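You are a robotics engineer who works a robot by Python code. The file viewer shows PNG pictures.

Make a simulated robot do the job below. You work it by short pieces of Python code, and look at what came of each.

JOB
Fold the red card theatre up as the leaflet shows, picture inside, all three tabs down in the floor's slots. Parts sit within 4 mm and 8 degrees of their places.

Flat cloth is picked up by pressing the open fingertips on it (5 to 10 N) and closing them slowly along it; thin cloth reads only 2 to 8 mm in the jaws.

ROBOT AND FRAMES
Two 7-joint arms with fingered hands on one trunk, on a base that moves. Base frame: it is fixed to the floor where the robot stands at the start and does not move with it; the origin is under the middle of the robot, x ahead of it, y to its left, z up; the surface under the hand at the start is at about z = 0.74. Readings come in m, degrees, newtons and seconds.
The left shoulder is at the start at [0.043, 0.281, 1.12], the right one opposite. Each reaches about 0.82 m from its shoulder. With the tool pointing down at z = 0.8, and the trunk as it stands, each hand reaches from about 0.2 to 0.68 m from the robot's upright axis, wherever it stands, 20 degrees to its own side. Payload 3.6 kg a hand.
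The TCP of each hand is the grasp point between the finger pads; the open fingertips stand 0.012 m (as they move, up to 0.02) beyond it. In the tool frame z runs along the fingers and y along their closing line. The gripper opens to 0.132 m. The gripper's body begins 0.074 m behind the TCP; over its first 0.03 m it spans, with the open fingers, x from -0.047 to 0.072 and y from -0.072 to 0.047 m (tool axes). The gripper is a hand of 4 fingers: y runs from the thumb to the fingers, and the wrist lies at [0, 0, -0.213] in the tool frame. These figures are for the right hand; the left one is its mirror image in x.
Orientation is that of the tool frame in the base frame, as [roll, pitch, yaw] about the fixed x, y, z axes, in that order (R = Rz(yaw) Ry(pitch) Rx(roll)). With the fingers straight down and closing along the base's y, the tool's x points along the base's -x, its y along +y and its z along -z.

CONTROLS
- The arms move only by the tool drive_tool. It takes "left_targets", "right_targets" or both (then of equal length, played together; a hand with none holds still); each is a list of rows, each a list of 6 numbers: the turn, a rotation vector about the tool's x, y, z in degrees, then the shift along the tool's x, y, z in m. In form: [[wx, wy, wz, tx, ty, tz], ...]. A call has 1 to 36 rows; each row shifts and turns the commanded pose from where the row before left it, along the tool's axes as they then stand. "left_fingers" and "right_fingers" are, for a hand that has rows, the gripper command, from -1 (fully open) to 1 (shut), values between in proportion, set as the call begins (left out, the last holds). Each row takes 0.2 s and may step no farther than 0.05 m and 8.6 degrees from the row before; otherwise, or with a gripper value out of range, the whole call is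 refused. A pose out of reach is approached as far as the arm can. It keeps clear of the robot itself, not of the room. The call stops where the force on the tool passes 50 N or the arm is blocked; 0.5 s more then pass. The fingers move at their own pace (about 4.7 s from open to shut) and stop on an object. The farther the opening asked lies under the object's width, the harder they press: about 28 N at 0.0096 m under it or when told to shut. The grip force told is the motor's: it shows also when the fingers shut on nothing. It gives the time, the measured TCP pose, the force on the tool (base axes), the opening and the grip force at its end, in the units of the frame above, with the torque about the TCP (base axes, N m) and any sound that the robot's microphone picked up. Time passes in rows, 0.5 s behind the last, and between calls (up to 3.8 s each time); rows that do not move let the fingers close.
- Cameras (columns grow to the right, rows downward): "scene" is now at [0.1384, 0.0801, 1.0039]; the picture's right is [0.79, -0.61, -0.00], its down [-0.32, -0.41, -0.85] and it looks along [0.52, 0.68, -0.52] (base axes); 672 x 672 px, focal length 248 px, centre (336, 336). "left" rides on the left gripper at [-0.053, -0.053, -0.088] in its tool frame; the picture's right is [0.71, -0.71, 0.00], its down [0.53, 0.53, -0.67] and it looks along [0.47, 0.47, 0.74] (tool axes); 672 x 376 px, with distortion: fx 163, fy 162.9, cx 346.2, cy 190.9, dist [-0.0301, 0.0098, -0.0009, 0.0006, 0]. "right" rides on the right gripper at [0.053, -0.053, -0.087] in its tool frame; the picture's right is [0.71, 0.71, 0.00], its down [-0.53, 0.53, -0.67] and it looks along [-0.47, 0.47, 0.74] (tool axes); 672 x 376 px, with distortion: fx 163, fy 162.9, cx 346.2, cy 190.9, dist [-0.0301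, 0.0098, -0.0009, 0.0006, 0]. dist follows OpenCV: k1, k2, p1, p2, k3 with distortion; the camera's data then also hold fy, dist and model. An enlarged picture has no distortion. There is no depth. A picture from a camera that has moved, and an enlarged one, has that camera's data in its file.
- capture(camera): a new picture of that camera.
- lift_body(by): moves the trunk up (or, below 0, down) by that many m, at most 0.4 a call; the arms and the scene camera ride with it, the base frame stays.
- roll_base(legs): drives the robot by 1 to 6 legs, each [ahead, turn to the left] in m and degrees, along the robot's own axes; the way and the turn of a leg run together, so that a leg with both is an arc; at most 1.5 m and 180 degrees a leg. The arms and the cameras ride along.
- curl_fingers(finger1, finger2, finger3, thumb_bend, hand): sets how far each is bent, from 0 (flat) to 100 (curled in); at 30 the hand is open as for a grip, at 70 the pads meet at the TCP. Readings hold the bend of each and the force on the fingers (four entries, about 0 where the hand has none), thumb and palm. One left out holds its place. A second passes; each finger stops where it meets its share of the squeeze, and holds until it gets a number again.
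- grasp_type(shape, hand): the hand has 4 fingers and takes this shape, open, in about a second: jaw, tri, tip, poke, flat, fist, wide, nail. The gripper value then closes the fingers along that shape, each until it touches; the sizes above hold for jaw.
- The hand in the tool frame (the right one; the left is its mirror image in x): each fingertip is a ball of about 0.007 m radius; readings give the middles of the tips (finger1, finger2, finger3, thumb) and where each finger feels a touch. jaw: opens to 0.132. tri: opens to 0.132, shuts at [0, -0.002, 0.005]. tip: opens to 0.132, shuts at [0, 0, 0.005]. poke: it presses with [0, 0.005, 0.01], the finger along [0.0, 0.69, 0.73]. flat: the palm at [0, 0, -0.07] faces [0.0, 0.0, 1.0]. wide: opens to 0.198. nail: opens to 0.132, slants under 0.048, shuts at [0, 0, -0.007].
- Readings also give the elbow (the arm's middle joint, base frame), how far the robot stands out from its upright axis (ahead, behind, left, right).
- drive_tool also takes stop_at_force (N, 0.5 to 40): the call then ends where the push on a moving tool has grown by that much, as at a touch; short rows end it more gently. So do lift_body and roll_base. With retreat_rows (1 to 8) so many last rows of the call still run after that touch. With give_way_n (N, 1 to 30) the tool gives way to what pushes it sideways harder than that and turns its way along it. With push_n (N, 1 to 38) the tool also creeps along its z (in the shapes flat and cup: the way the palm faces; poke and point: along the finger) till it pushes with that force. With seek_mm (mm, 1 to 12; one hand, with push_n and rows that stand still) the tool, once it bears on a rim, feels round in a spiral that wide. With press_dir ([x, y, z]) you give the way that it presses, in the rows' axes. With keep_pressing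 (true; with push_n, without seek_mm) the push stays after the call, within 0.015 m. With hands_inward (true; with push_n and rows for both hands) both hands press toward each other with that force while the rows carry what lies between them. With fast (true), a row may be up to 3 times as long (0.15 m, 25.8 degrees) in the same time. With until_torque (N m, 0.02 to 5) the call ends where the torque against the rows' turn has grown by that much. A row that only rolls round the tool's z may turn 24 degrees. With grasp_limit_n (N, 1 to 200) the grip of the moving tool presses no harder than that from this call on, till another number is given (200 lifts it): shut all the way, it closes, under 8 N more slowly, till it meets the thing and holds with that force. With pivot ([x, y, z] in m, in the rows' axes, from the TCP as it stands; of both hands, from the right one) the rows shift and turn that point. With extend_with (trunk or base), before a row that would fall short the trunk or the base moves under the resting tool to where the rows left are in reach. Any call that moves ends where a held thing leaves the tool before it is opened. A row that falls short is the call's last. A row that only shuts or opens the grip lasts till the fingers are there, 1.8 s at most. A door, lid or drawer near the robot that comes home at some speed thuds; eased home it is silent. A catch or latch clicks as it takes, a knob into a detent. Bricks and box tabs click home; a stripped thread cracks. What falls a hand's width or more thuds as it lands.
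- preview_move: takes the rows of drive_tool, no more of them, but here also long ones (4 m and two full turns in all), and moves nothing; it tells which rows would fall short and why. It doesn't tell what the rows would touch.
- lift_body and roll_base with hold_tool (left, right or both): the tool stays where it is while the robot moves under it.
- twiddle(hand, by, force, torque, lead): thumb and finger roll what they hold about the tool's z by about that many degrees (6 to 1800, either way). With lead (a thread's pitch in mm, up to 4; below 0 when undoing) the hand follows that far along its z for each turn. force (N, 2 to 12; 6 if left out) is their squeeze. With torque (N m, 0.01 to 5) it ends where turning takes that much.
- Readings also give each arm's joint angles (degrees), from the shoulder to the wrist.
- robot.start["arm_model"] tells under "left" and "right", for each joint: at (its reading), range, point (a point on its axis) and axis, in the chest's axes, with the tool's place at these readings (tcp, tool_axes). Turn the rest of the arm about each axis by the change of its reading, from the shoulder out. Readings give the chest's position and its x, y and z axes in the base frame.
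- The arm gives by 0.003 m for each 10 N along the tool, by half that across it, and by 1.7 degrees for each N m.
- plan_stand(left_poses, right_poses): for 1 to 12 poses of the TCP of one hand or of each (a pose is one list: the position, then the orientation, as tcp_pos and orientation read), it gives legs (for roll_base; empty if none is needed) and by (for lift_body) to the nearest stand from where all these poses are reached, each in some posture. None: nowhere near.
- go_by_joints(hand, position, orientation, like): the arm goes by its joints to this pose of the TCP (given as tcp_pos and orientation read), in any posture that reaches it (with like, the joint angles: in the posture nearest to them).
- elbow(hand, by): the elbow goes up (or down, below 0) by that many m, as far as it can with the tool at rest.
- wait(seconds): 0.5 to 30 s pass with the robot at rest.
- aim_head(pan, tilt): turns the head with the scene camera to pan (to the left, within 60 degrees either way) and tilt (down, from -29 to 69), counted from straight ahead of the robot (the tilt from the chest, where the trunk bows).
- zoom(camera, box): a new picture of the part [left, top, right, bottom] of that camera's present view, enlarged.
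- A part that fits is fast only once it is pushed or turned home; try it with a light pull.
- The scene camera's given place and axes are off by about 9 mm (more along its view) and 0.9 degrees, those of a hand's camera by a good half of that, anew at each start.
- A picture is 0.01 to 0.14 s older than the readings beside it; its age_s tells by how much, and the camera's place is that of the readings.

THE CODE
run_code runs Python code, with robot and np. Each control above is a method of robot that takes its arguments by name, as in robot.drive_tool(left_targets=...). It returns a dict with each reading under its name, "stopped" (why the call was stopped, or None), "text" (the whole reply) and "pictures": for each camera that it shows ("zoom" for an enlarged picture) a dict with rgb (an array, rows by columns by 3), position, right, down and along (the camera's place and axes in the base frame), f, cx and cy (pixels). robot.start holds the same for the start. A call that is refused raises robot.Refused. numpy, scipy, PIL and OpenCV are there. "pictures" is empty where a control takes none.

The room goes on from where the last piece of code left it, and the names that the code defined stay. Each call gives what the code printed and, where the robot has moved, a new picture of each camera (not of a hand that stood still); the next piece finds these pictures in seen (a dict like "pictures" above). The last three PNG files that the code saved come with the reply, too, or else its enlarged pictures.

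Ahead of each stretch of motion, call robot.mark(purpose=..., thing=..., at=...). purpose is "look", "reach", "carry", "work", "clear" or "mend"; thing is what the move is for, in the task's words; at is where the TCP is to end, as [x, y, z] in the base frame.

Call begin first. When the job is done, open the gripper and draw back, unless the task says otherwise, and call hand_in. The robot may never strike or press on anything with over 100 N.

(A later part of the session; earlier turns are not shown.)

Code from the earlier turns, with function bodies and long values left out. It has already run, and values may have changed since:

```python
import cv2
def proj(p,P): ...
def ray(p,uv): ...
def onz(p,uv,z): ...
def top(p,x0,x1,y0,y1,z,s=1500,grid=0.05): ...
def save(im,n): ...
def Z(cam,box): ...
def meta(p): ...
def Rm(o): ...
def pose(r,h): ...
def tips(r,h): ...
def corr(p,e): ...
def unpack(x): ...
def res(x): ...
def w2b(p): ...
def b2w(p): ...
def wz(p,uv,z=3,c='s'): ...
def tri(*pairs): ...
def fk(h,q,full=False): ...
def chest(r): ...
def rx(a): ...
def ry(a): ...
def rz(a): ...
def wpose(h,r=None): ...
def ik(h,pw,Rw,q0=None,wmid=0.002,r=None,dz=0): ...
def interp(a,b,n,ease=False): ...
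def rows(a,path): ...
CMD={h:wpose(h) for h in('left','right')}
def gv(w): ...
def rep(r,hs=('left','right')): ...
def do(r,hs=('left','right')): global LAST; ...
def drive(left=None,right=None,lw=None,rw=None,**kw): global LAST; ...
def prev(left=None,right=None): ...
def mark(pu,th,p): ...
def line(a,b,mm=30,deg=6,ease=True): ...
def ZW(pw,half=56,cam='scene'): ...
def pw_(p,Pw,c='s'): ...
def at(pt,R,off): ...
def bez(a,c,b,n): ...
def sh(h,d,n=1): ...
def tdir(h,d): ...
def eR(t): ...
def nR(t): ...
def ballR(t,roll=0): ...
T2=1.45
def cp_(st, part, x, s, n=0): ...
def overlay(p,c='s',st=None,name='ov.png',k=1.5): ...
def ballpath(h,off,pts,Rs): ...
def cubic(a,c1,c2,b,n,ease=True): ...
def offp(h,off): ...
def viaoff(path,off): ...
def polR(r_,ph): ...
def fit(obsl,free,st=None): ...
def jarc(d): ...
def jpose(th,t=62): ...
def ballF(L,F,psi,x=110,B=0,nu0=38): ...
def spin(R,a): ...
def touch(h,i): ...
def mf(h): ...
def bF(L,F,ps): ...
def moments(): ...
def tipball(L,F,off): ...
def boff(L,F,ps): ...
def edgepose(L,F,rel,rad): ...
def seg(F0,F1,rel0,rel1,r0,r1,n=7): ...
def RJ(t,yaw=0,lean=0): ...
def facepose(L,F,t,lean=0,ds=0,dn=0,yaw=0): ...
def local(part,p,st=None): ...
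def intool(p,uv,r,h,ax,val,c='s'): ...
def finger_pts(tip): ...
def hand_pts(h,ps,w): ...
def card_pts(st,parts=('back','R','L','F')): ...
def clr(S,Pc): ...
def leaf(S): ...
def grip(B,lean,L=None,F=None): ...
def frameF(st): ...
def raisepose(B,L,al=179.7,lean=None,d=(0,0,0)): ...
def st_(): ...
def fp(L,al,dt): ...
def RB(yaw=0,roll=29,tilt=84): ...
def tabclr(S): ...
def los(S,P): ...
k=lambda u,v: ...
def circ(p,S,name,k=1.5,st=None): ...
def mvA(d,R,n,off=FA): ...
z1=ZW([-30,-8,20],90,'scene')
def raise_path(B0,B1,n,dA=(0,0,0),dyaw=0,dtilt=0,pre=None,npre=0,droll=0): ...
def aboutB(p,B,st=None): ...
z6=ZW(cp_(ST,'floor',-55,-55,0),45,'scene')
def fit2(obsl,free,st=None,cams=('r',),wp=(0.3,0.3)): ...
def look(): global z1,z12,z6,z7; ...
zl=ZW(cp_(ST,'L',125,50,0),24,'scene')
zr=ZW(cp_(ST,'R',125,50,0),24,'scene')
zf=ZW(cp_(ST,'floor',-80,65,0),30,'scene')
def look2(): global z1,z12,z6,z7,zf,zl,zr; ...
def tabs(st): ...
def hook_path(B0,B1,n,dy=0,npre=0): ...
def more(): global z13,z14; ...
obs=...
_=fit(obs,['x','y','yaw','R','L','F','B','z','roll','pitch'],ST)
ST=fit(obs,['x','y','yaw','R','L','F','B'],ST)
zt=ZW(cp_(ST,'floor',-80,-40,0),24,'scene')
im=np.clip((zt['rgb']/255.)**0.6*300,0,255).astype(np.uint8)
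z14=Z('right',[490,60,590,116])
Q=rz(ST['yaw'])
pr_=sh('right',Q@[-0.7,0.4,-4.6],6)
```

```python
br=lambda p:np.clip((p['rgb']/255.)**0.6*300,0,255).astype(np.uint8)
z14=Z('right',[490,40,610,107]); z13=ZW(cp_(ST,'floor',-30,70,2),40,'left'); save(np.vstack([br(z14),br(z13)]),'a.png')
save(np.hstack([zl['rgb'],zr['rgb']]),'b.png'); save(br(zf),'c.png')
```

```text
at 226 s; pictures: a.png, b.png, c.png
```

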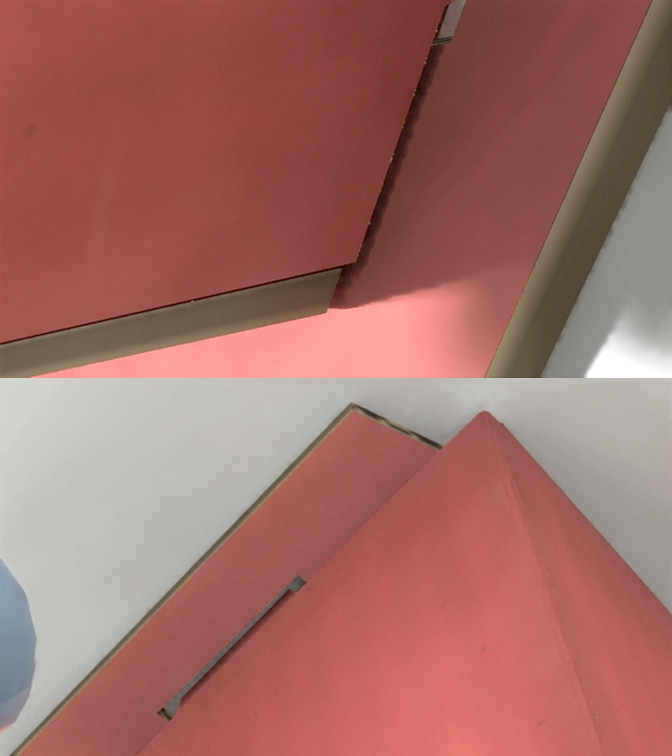

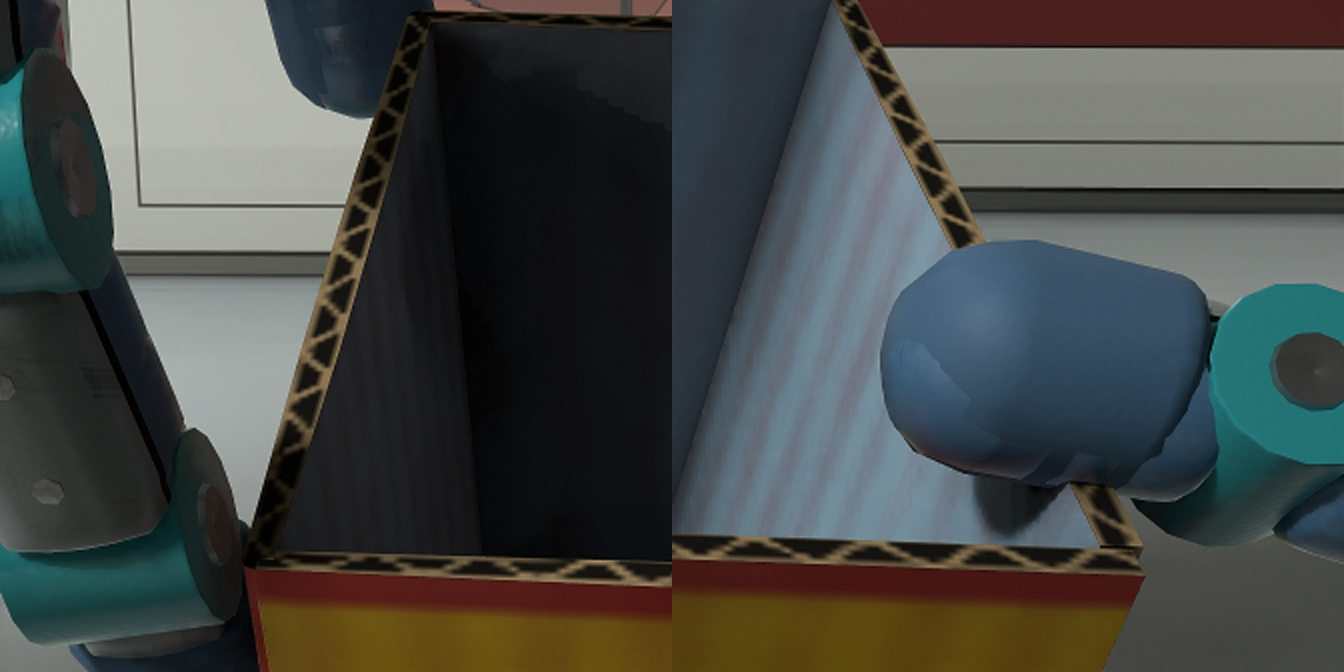

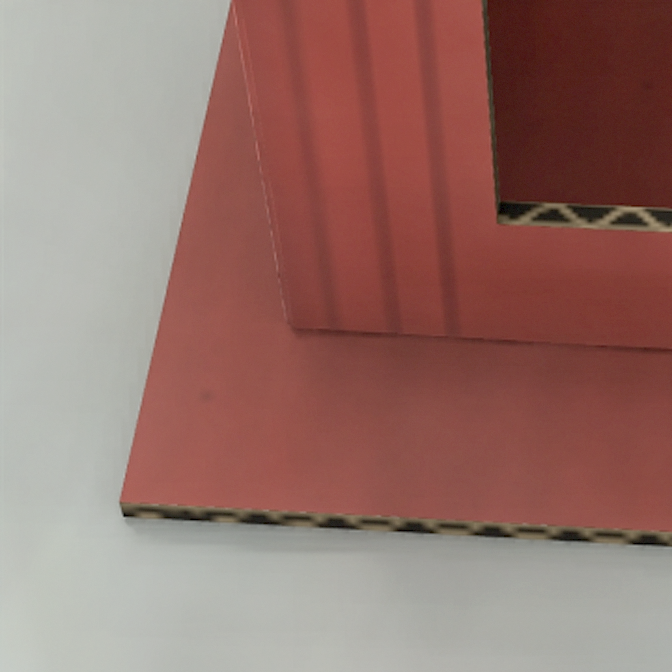

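```python
obs=[('s',zl,[(('L',125.2,80.1,-T2),(245,558)),(('L',125.2,78.65,T2),(283,551)),(('F',125.2,0,-T2),(257,569)),(('L',125.2,0,-T2),('L',125.2,80,-T2),(406,17)),(('back',125.2,70,T2),('back',125.2,0,T2),(600,27))]),
('s',zr,[(('R',125.2,0,-T2),('R',125.2,78,-T2),(859-672,0)),(('R',125.2,78.3,T2),(1100-672,545)),(('R',125.2,78.3,-T2),(1143-672,548)),(('F',125.2,140.3,-T2),(1144-672,577)),(('F',125.2,0,-T2),('F',125.2,140,-T2),(2,559))]),
('s',zf,[(('floor',-101.7,83.2,T2),(120,502)),(('F',22.5,22.2,-T2),(498,224)),(('F',2.3,0,-T2),(292,327)),(('floor',-101.7,83.2,T2),('floor',-20,83.2,T2),(231,5))]),
('s',z6,[(('floor',-82,-52.2,T2),(365,391)),(('floor',-82,-18.2,T2),(128,379)),(('F',2.3,140.3,-T2),(503,388)),(('F',22.5,118.3,-T2),(377,297)),(('floor',-101.7,-83.2,T2),(616,528))])]
_=fit(obs,['x','y','yaw','R','L','F','B','z','roll','pitch'],ST)
ST=fit(obs,['x','y','yaw','R','L','F','B'],ST); tabs(ST)
print([local('floor',cp_(ST,p,-0.8,s,0)) for p,s in(('L',50),('R',50),('F',105))])
```

```text
{'x': 3.98, 'y': -5.06, 'yaw': -2.89, 'R': 89.51, 'L': 90.77, 'F': 89.27, 'B': 89.29, 'z': 0.18, 'roll': 0.11, 'pitch': -0.29} res [-5.5 -0.7  2.5 -4.9 -0.4  1.5  0.1 -3.4 -1.2 -0.5  2.2  0.4  0.6  2.6  0.  -0.4  2.   0.8  0.  -2.2  1.   1.4  0.6  0.5 -0.4  0.4 -0.3 -0.4 -1.2  0.6 -0.8
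 -1.2 -1.6]
{'x': 3.88, 'y': -5.22, 'yaw': -3.03, 'R': 89.34, 'L': 90.89, 'F': 89.16, 'B': 89.5, 'z': 0, 'roll': 0, 'pitch': 0} res [-5.9 -0.7  1.9 -4.9 -0.9  1.5  0.6 -5.3 -2.4 -0.5  2.1  0.4  0.4  1.5 -0.6  0.1  1.1 -1.3  1.  -1.8  2.5  1.9 -0.3  0.9 -0.4  0.4 -0.6  0.9 -0.1  1.4 -0.1
 -0.3 -1.5]
L [[-37.3, 69.4], [-63.0, 69.0]]
R [[-37.3, -70.4], [-63.0, -70.7]]
F [[-80.0, -21.8], [-80.0, -50.2]]
[array([-50. ,  69.2,  -0.4]), array([-50. , -70.6,  -0.4]), array([-80. , -36.2,  -0.1])]
at 226 s; pictures: none, as the robot has not moved
```

```python
zr0=zr; pr_=sh('right',Q@[0.3,-0.6,-3],4)
mark('work','theatre box (press its tabs home)',pr_[-1][0])
r=drive(right=pr_,stop_at_force=8); st_()
zr=ZW(cp_(ST,'R',125,50,0),28,'scene'); overlay(zr,name='a.png')
z14b=Z('right',[490,40,610,107]); save(np.vstack([br(z14),br(z14b)]),'b.png')
```

```text
t 227.5 stopped: None
right p [-120.8  -56.8   98.2] cmd [-119.   -57.6   91.3] dR [-0.5 -1.6  0. ] F [-2.4 -2.4 14.5] T [-0.19 -0.63 -0.16] w 0.1132 ff [2.6, 0.1, 0.0, 0.1, 14.6, 0.0]
   tips [[-89.4, -51.3, 45.1], [-172.6, -37.1, 67.8], [-151.3, -51.9, 153.7], [-65.6, -66.9, 129.7]] q [-15.9, 19.4, -17.4, 118.0, -72.1, 58.5, -28.1] elb [-439. -353.   79.]
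{'right_touch': [[0.0694, -0.003, 0.0059], None, None, [0.0037, -0.0627, -0.0031]], "right joints allow a turn about the tool's z of": [310.0, -150.0]}
L [-0.65 -0.44 -0.6 ] [0.   0.01 0.04] R [-2.38 -2.43 14.5 ] [2.6, 0.1, 0.0, 0.1, 14.6, 0.0]
at 228 s; pictures: scene, a.png, b.png
```

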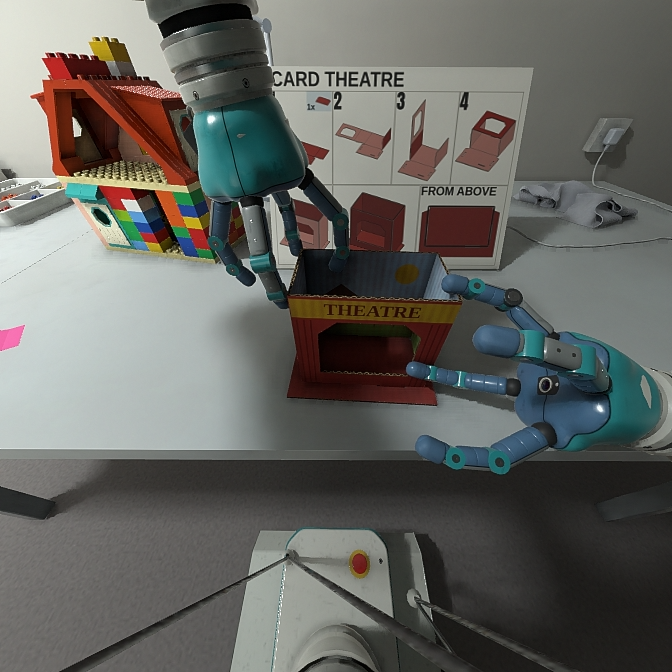

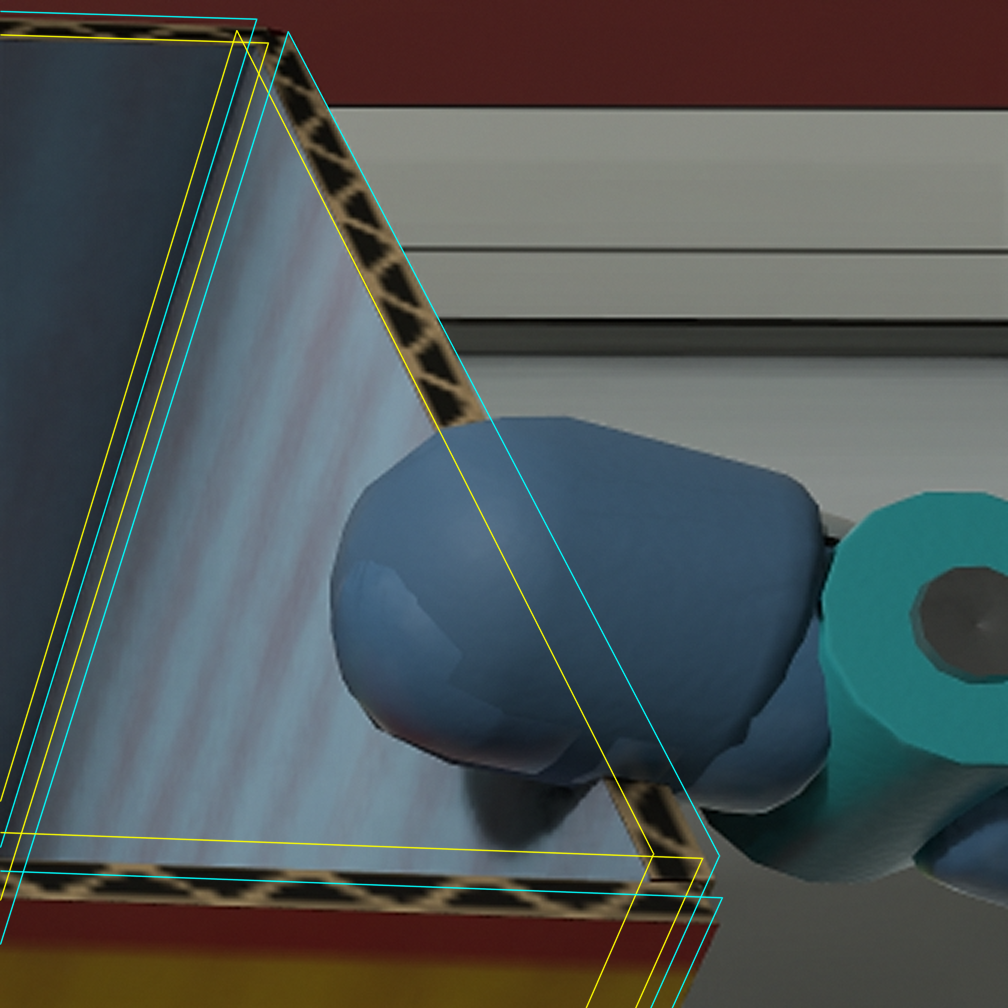

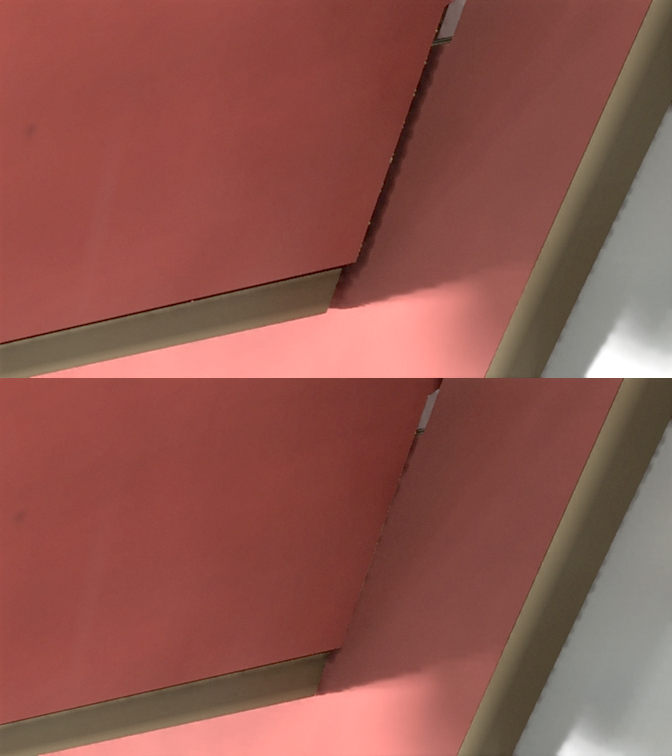

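```python
c=CMD['right']; pr_=[(c[0]+Q@np.array(d,float),c[1]) for d in([0,0,2],[0,0,4.5],[0,0,7],[-0.3,0,9.5],[-1.2,0,12],[-3,0,15.5])]
mark('clear','theatre (let go, see that the tabs hold)',pr_[-1][0])
r=drive(right=pr_); st_(); ST['B']=90
zr=ZW(cp_(ST,'R',125,50,0),28,'scene'); overlay(zr,name='a.png')
z14b=ZW(cp_(ST,'floor',-72,-70,2),60,'right'); z13=ZW(cp_(ST,'floor',-44,70,2),30,'left'); save(np.vstack([br(z14b),br(z13)]),'b.png')
zt=ZW(cp_(ST,'floor',-80,-40,0),24,'scene'); save(br(zt),'c.png')
```

```text
t 229.2 stopped: None
right p [-122.1  -56.5  107.2] cmd [-121.9  -57.4  106.8] dR [-0.4  0.1 -0.2] F [ 0.5 -0.   0.8] T [ 0.01  0.04 -0.04] w 0.1127 ff [0.0, 0.0, 0.0, 0.0, 0.1, 0.0]
   tips [[-90.6, -51.7, 51.2], [-174.8, -36.6, 78.3], [-151.0, -51.5, 163.5], [-68.5, -65.4, 135.7]] q [-16.2, 20.4, -17.6, 120.6, -72.9, 57.2, -24.2] elb [-440. -358.   83.]
{"right joints allow a turn about the tool's z of": [310.0, -150.0]}
L [-0.1   0.03  0.6 ] [ 0.02 -0.03  0.01] R [ 0.51 -0.04  0.8 ] [0.0, 0.0, 0.0, 0.0, 0.1, 0.0]
at 229 s; pictures: scene, right, a.png, b.png, c.png
```

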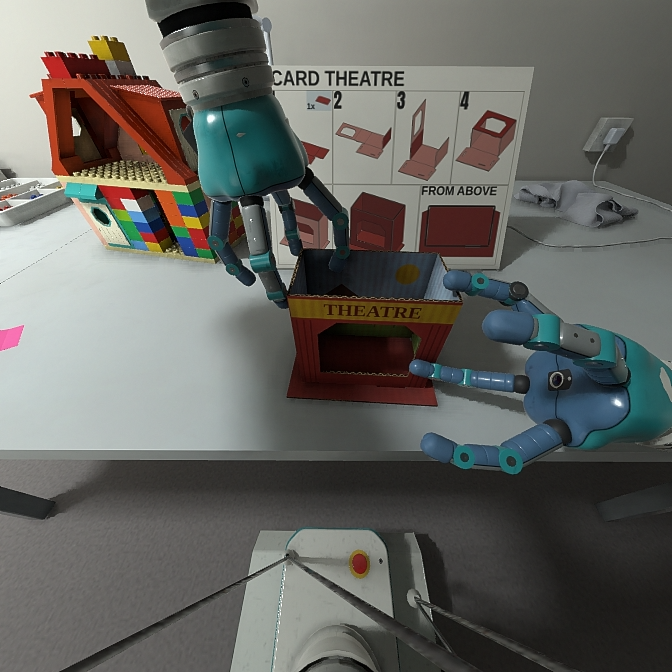

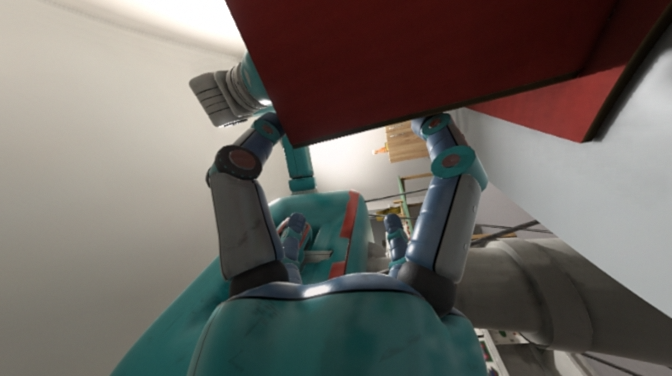

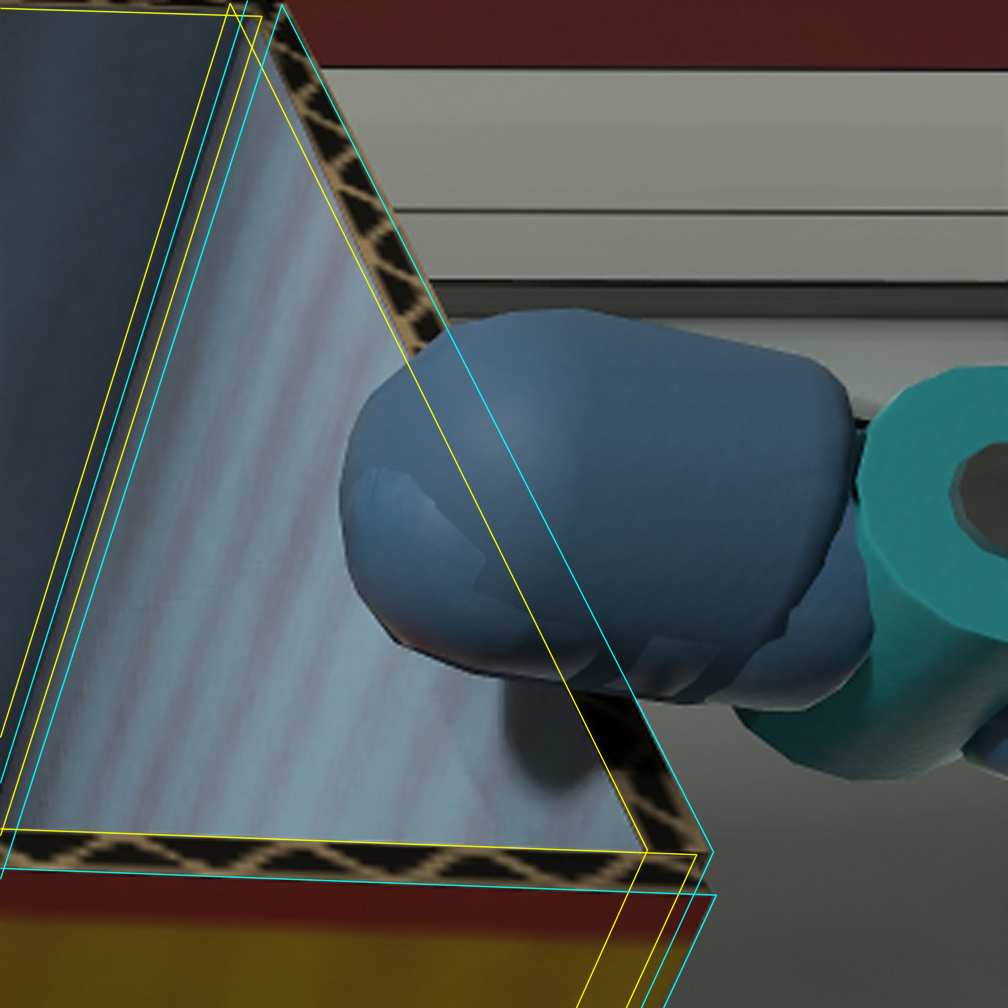

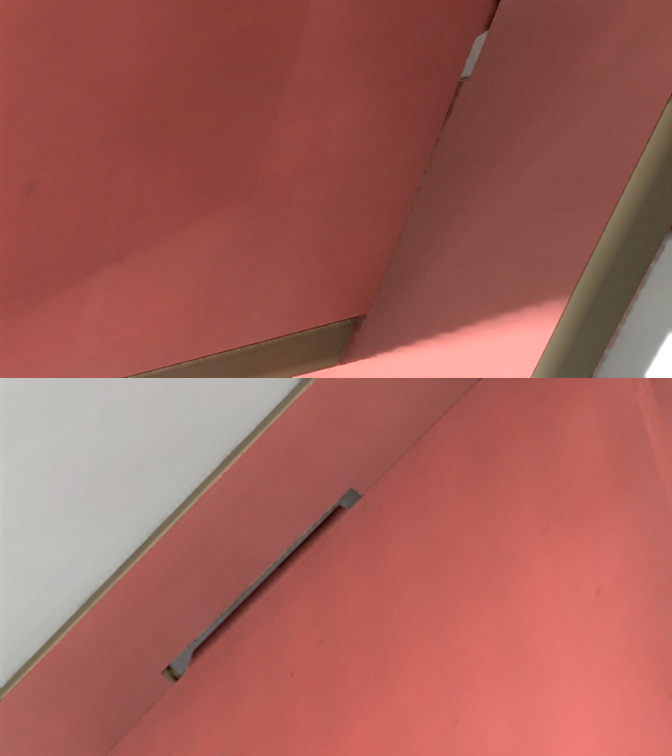

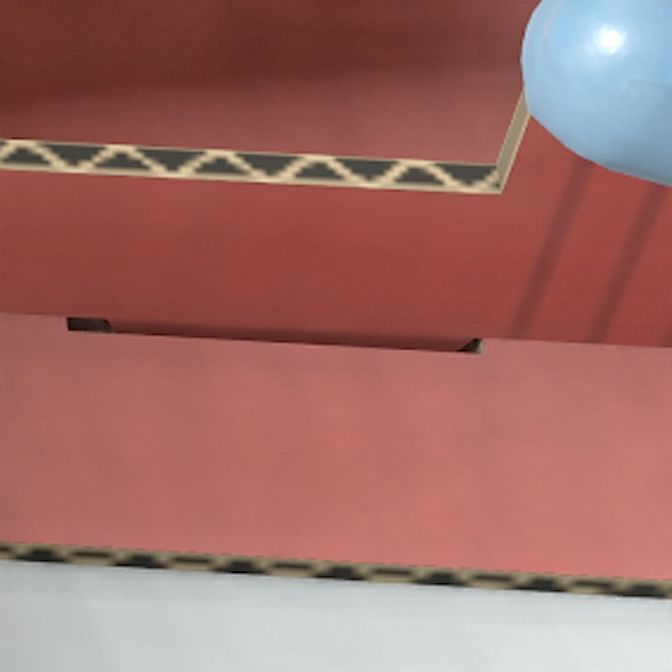

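```python
def cub(P,R,n):
    o=[]
    for i in range(1,n+1):
        t=i/n; t=0.6*t+0.4*(3*t*t-2*t**3); o.append(((1-t)**3*P[0]+3*(1-t)**2*t*P[1]+3*(1-t)*t*t*P[2]+t**3*P[3],R))
    return o
a=CMD['left']; b=CMD['right']
pl_=cub([a[0],a[0]+[-3,10,60],a[0]+[0,60,80],a[0]+[0,125,80]],a[1],14)
pr_=cub([b[0],b[0]+[-8,-60,10],b[0]+[5,-95,35],b[0]+[25,-120,60]],b[1],14)
Pc=card_pts(ST); print([round(clr(hand_pts('left',p,80),Pc)) for p in pl_],[round(clr(hand_pts('right',p,113),Pc)) for p in pr_])
txt=robot.preview_move(left_targets=rows(a,pl_),right_targets=rows(b,pr_))['text']; print(txt[:120])
assert txt.startswith('every row')
mark('clear','theatre',pr_[-1][0])
r=drive(left=pl_[:4],right=pr_[:4])
r=drive(left=pl_[4:],right=pr_[4:],lw=132*132/198,rw=132)
z1=ZW([-40,-10,65],115,'scene'); overlay(z1,name='a.png'); save(br(z1),'b.png')
z14b=ZW(cp_(ST,'floor',-50,-70,2),60,'right'); z13=ZW(cp_(ST,'floor',-50,70,2),36,'left'); save(np.vstack([br(z14b),br(z13)]),'c.png')
```

```text
[1, 4, 11, 22, 32, 38, 45, 53, 62, 71, 80, 89, 98, 105] [4, 5, 8, 16, 26, 36, 45, 54, 63, 70, 77, 83, 88, 91]
every row is in reach
left fingertips at the last pose, as now bent (base frame): [[0.347, 0.718, 0.922], [0.315, 0.661,
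t 230.6 stopped: None
left p [-13.7  92.3 150.9] cmd [-13.8  90.7 152. ] dR [-0.1 -0.1  0. ] F [ 0.4 -0.  -0.4] T [0.03 0.   0.01] w 0.0793 ff [0.0, 0.0, 0.0, 0.0, 0.0, 0.0]
   tips [[-13.3, 137.0, 138.3], [-61.0, 91.0, 146.7], [-14.3, 46.3, 153.9], [32.8, 91.0, 145.9]] q [85.0, 43.6, -76.8, 115.7, -91.4, 74.6, 89.3] elb [-47. 416. 391.]
right p [-123.   -96.2  117.7] cmd [-124.2  -98.1  116.9] dR [-0.4  0.1 -0.1] F [ 0.6 -0.1 -0.4] T [-0.01  0.04 -0.01] w 0.1128 ff [0.1, 0.1, 0.0, 0.0, 0.0, 0.1]
   tips [[-92.5, -91.7, 63.5], [-175.7, -76.4, 88.8], [-151.9, -91.3, 174.0], [-67.5, -105.6, 147.5]] q [-17.8, 24.4, -11.8, 122.0, -67.0, 60.5, -24.3] elb [-446. -381.   93.]
{"left joints allow a turn about the tool's z of": [260.0, -80.0], "right joints allow a turn about the tool's z of": [310.0, -150.0]}
t 233.1 stopped: None
left p [-12.  200.9 194.7] cmd [-12.5 201.  194.1] dR [-0.  0.  0.] F [ 0.4  0.3 -0.7] T [-0.02  0.02  0.  ] w 0.132 ff [0.1, 0.1, 0.0, 0.1, 0.0, 0.1]
   tips [[-13.0, 272.3, 176.6], [-84.7, 199.7, 189.7], [-12.4, 127.8, 202.9], [60.4, 200.2, 189.1]] q [82.4, 65.3, -70.8, 124.2, -82.5, 77.0, 76.0] elb [-112.  509.  420.]
right p [ -96.3 -177.   168.5] cmd [ -96.9 -177.4  166.8] dR [-0.4  0.1 -0.1] F [ 0.2  0.3 -0.3] T [ 0.04 -0.   -0.01] w 0.1321 ff [0.1, 0.0, 0.0, 0.0, 0.0, 0.0]
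   tips [[-60.8, -172.0, 104.6], [-157.7, -154.8, 135.0], [-130.3, -172.3, 233.4], [-33.2, -188.5, 203.0]] q [-14.5, 32.2, 1.7, 122.2, -55.7, 65.8, -17.5] elb [-424. -426.  112.]
{"left joints allow a turn about the tool's z of": [250.0, -90.0], "right joints allow a turn about the tool's z of": [270.0, -170.0]}
at 233 s; pictures: scene, right, left, a.png, b.png, c.png
```

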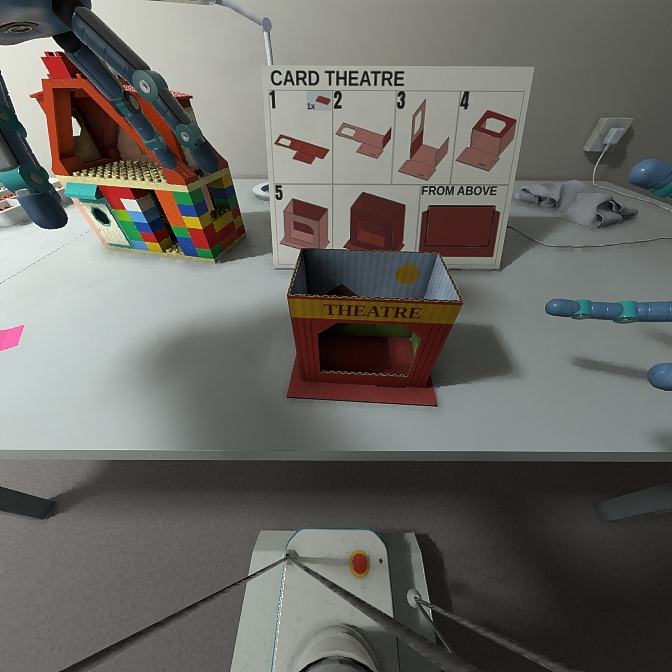

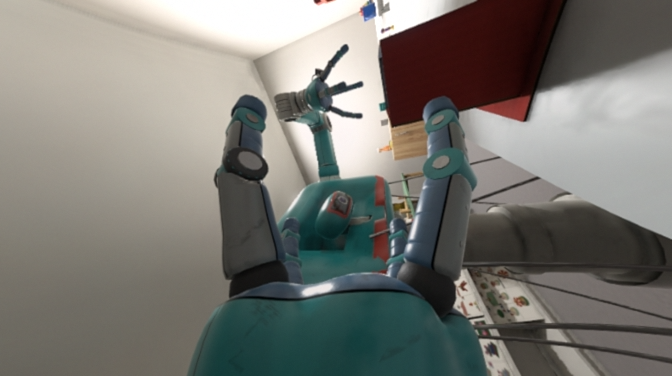

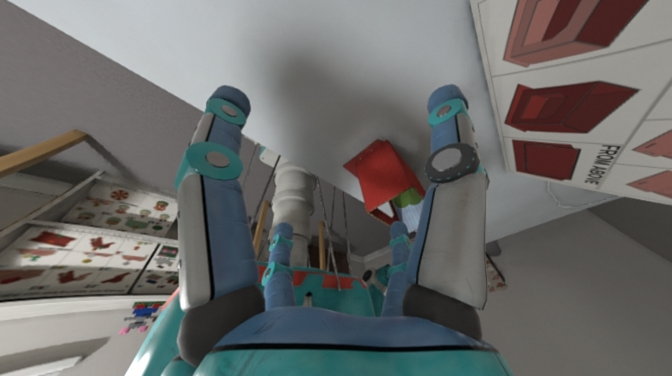

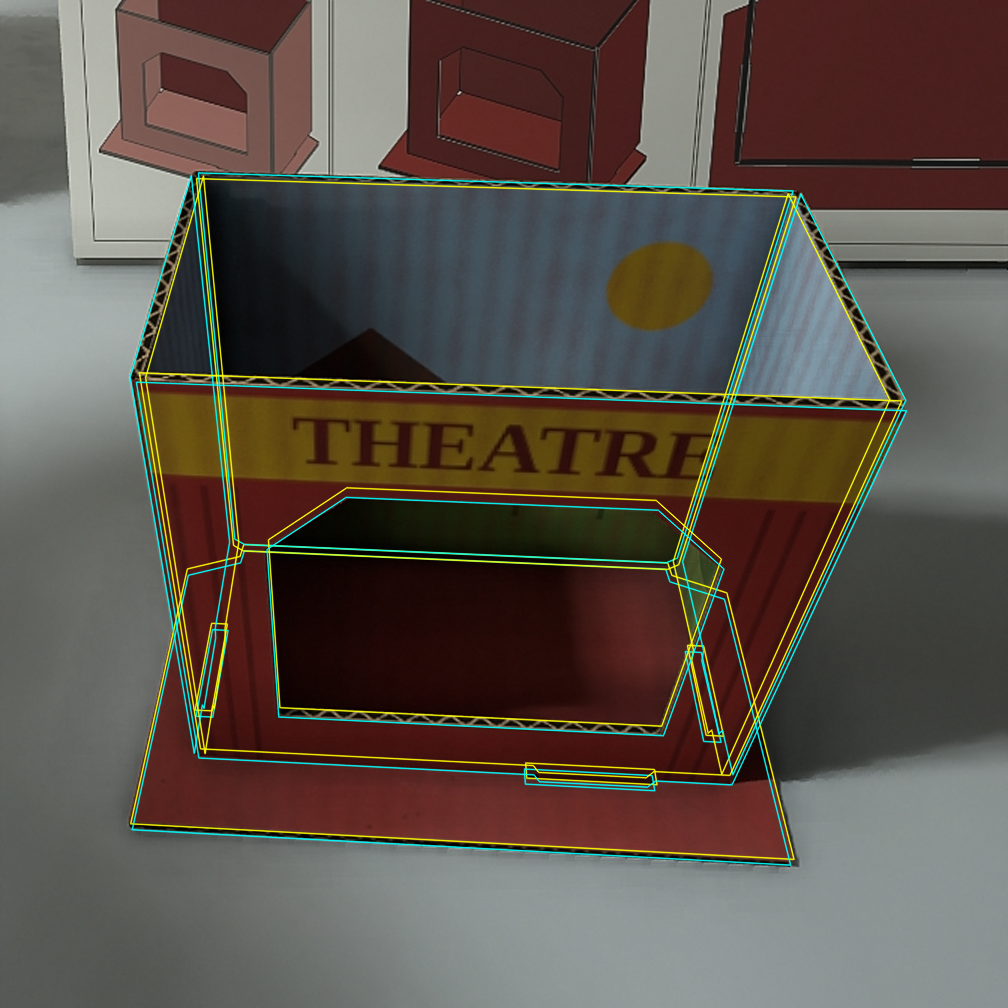

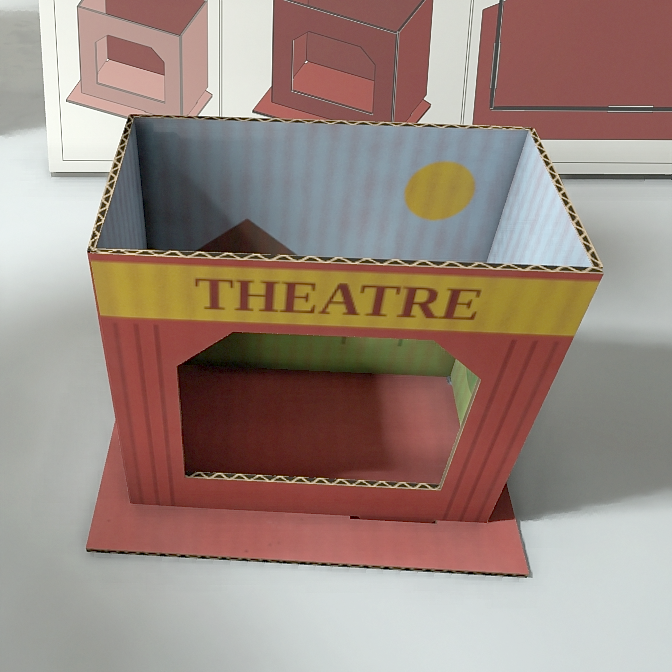

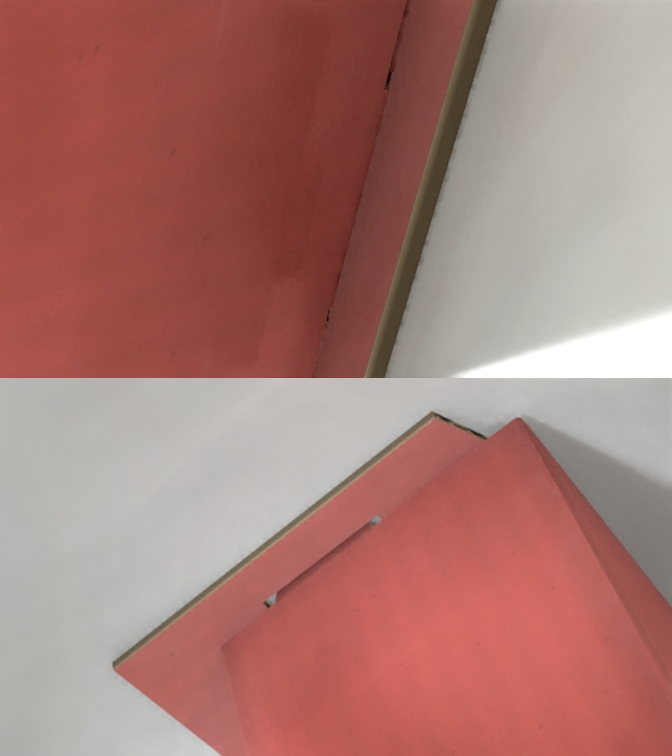

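```python
za=ZW(cp_(ST,'R',125,60,0),28,'scene'); zt0=ZW(cp_(ST,'floor',-80,-45,0),28,'scene')
r=robot.wait(seconds=8); print(r.get('heard'))
zb=ZW(cp_(ST,'R',125,60,0),28,'scene'); zt1=ZW(cp_(ST,'floor',-80,-45,0),28,'scene')
save(np.vstack([np.hstack([za['rgb'],zb['rgb']]),np.hstack([br(zt0),br(zt1)])]),'a.png')
g=lambda p,s:cv2.cvtColor(p['rgb'],cv2.COLOR_RGB2GRAY).astype(np.float32)[s]
print(cv2.phaseCorrelate(g(za,np.s_[420:600,50:500]),g(zb,np.s_[420:600,50:500])),cv2.phaseCorrelate(g(zt0,np.s_[470:650,50:600]),g(zt1,np.s_[470:650,50:600])))
```

```text
None
((-0.08688626017291767, 0.04529291569612326), 1.0104571708396628) ((-0.11086991473234775, 0.013539896993577827), 0.9523157749646975)
at 241 s; pictures: scene, a.png
```

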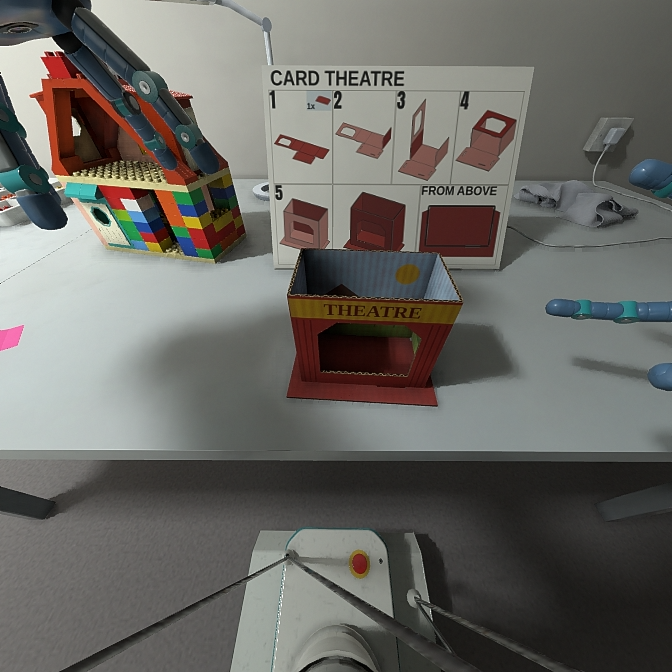

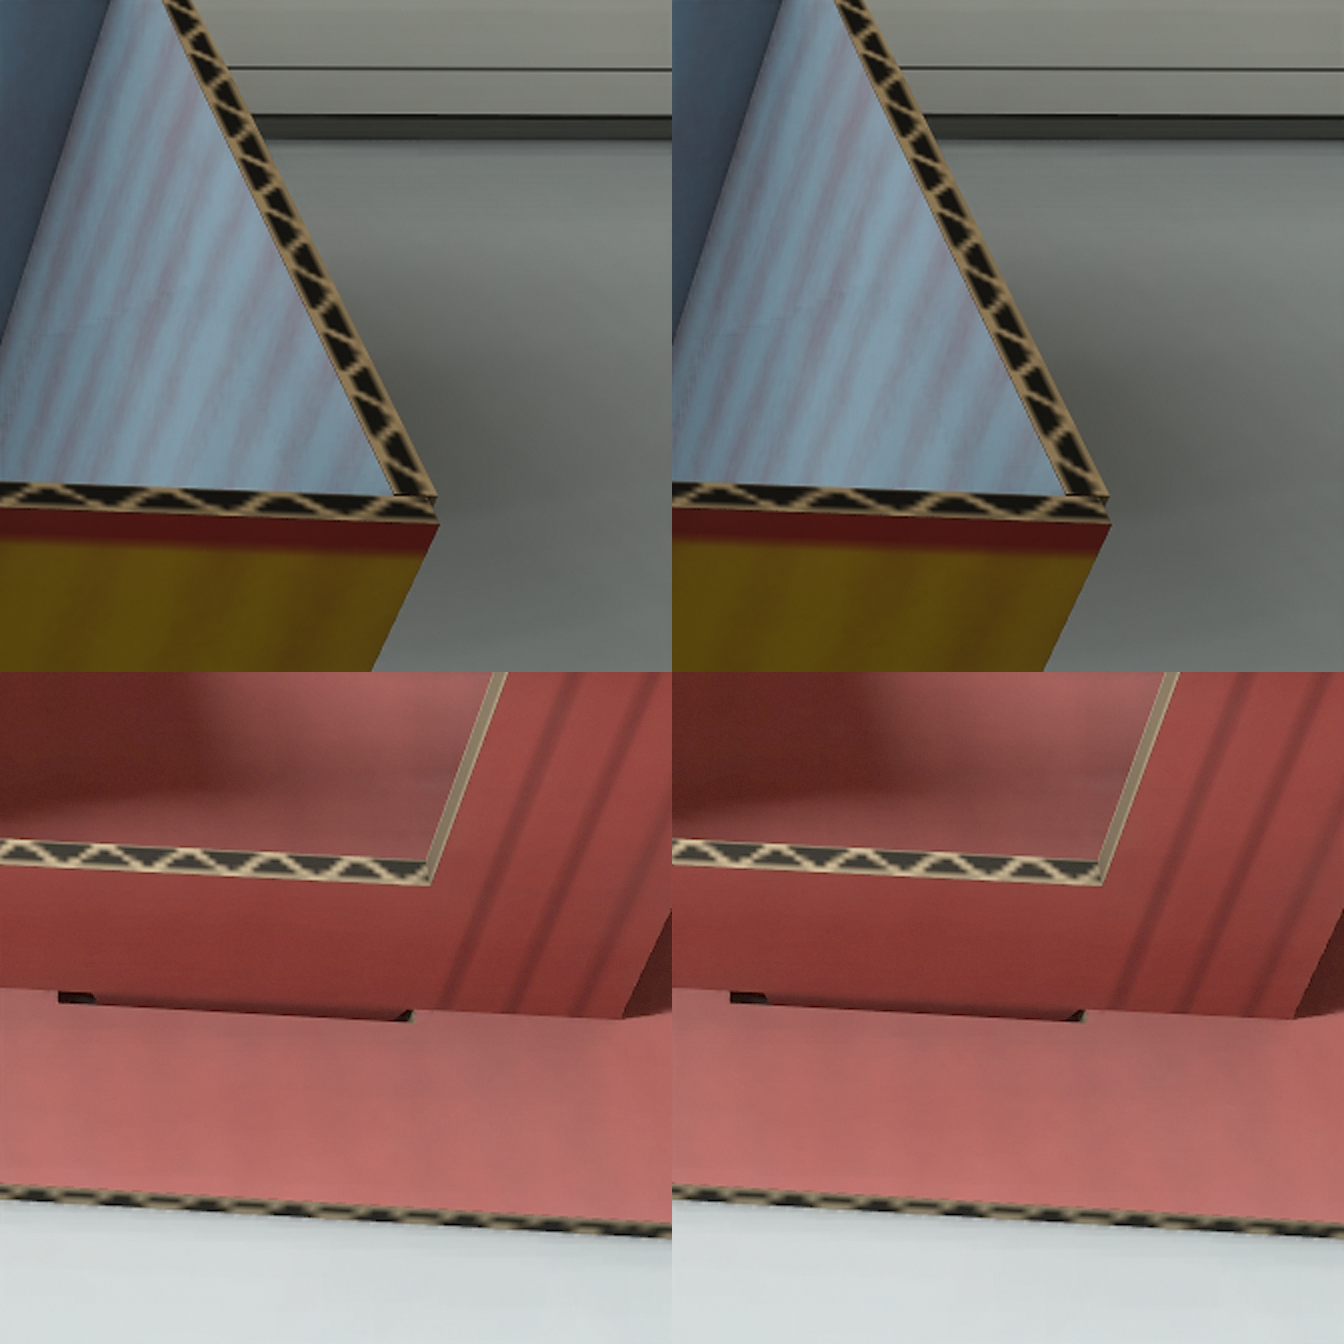

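Request:
hand_in()

```text
Handed in.
```

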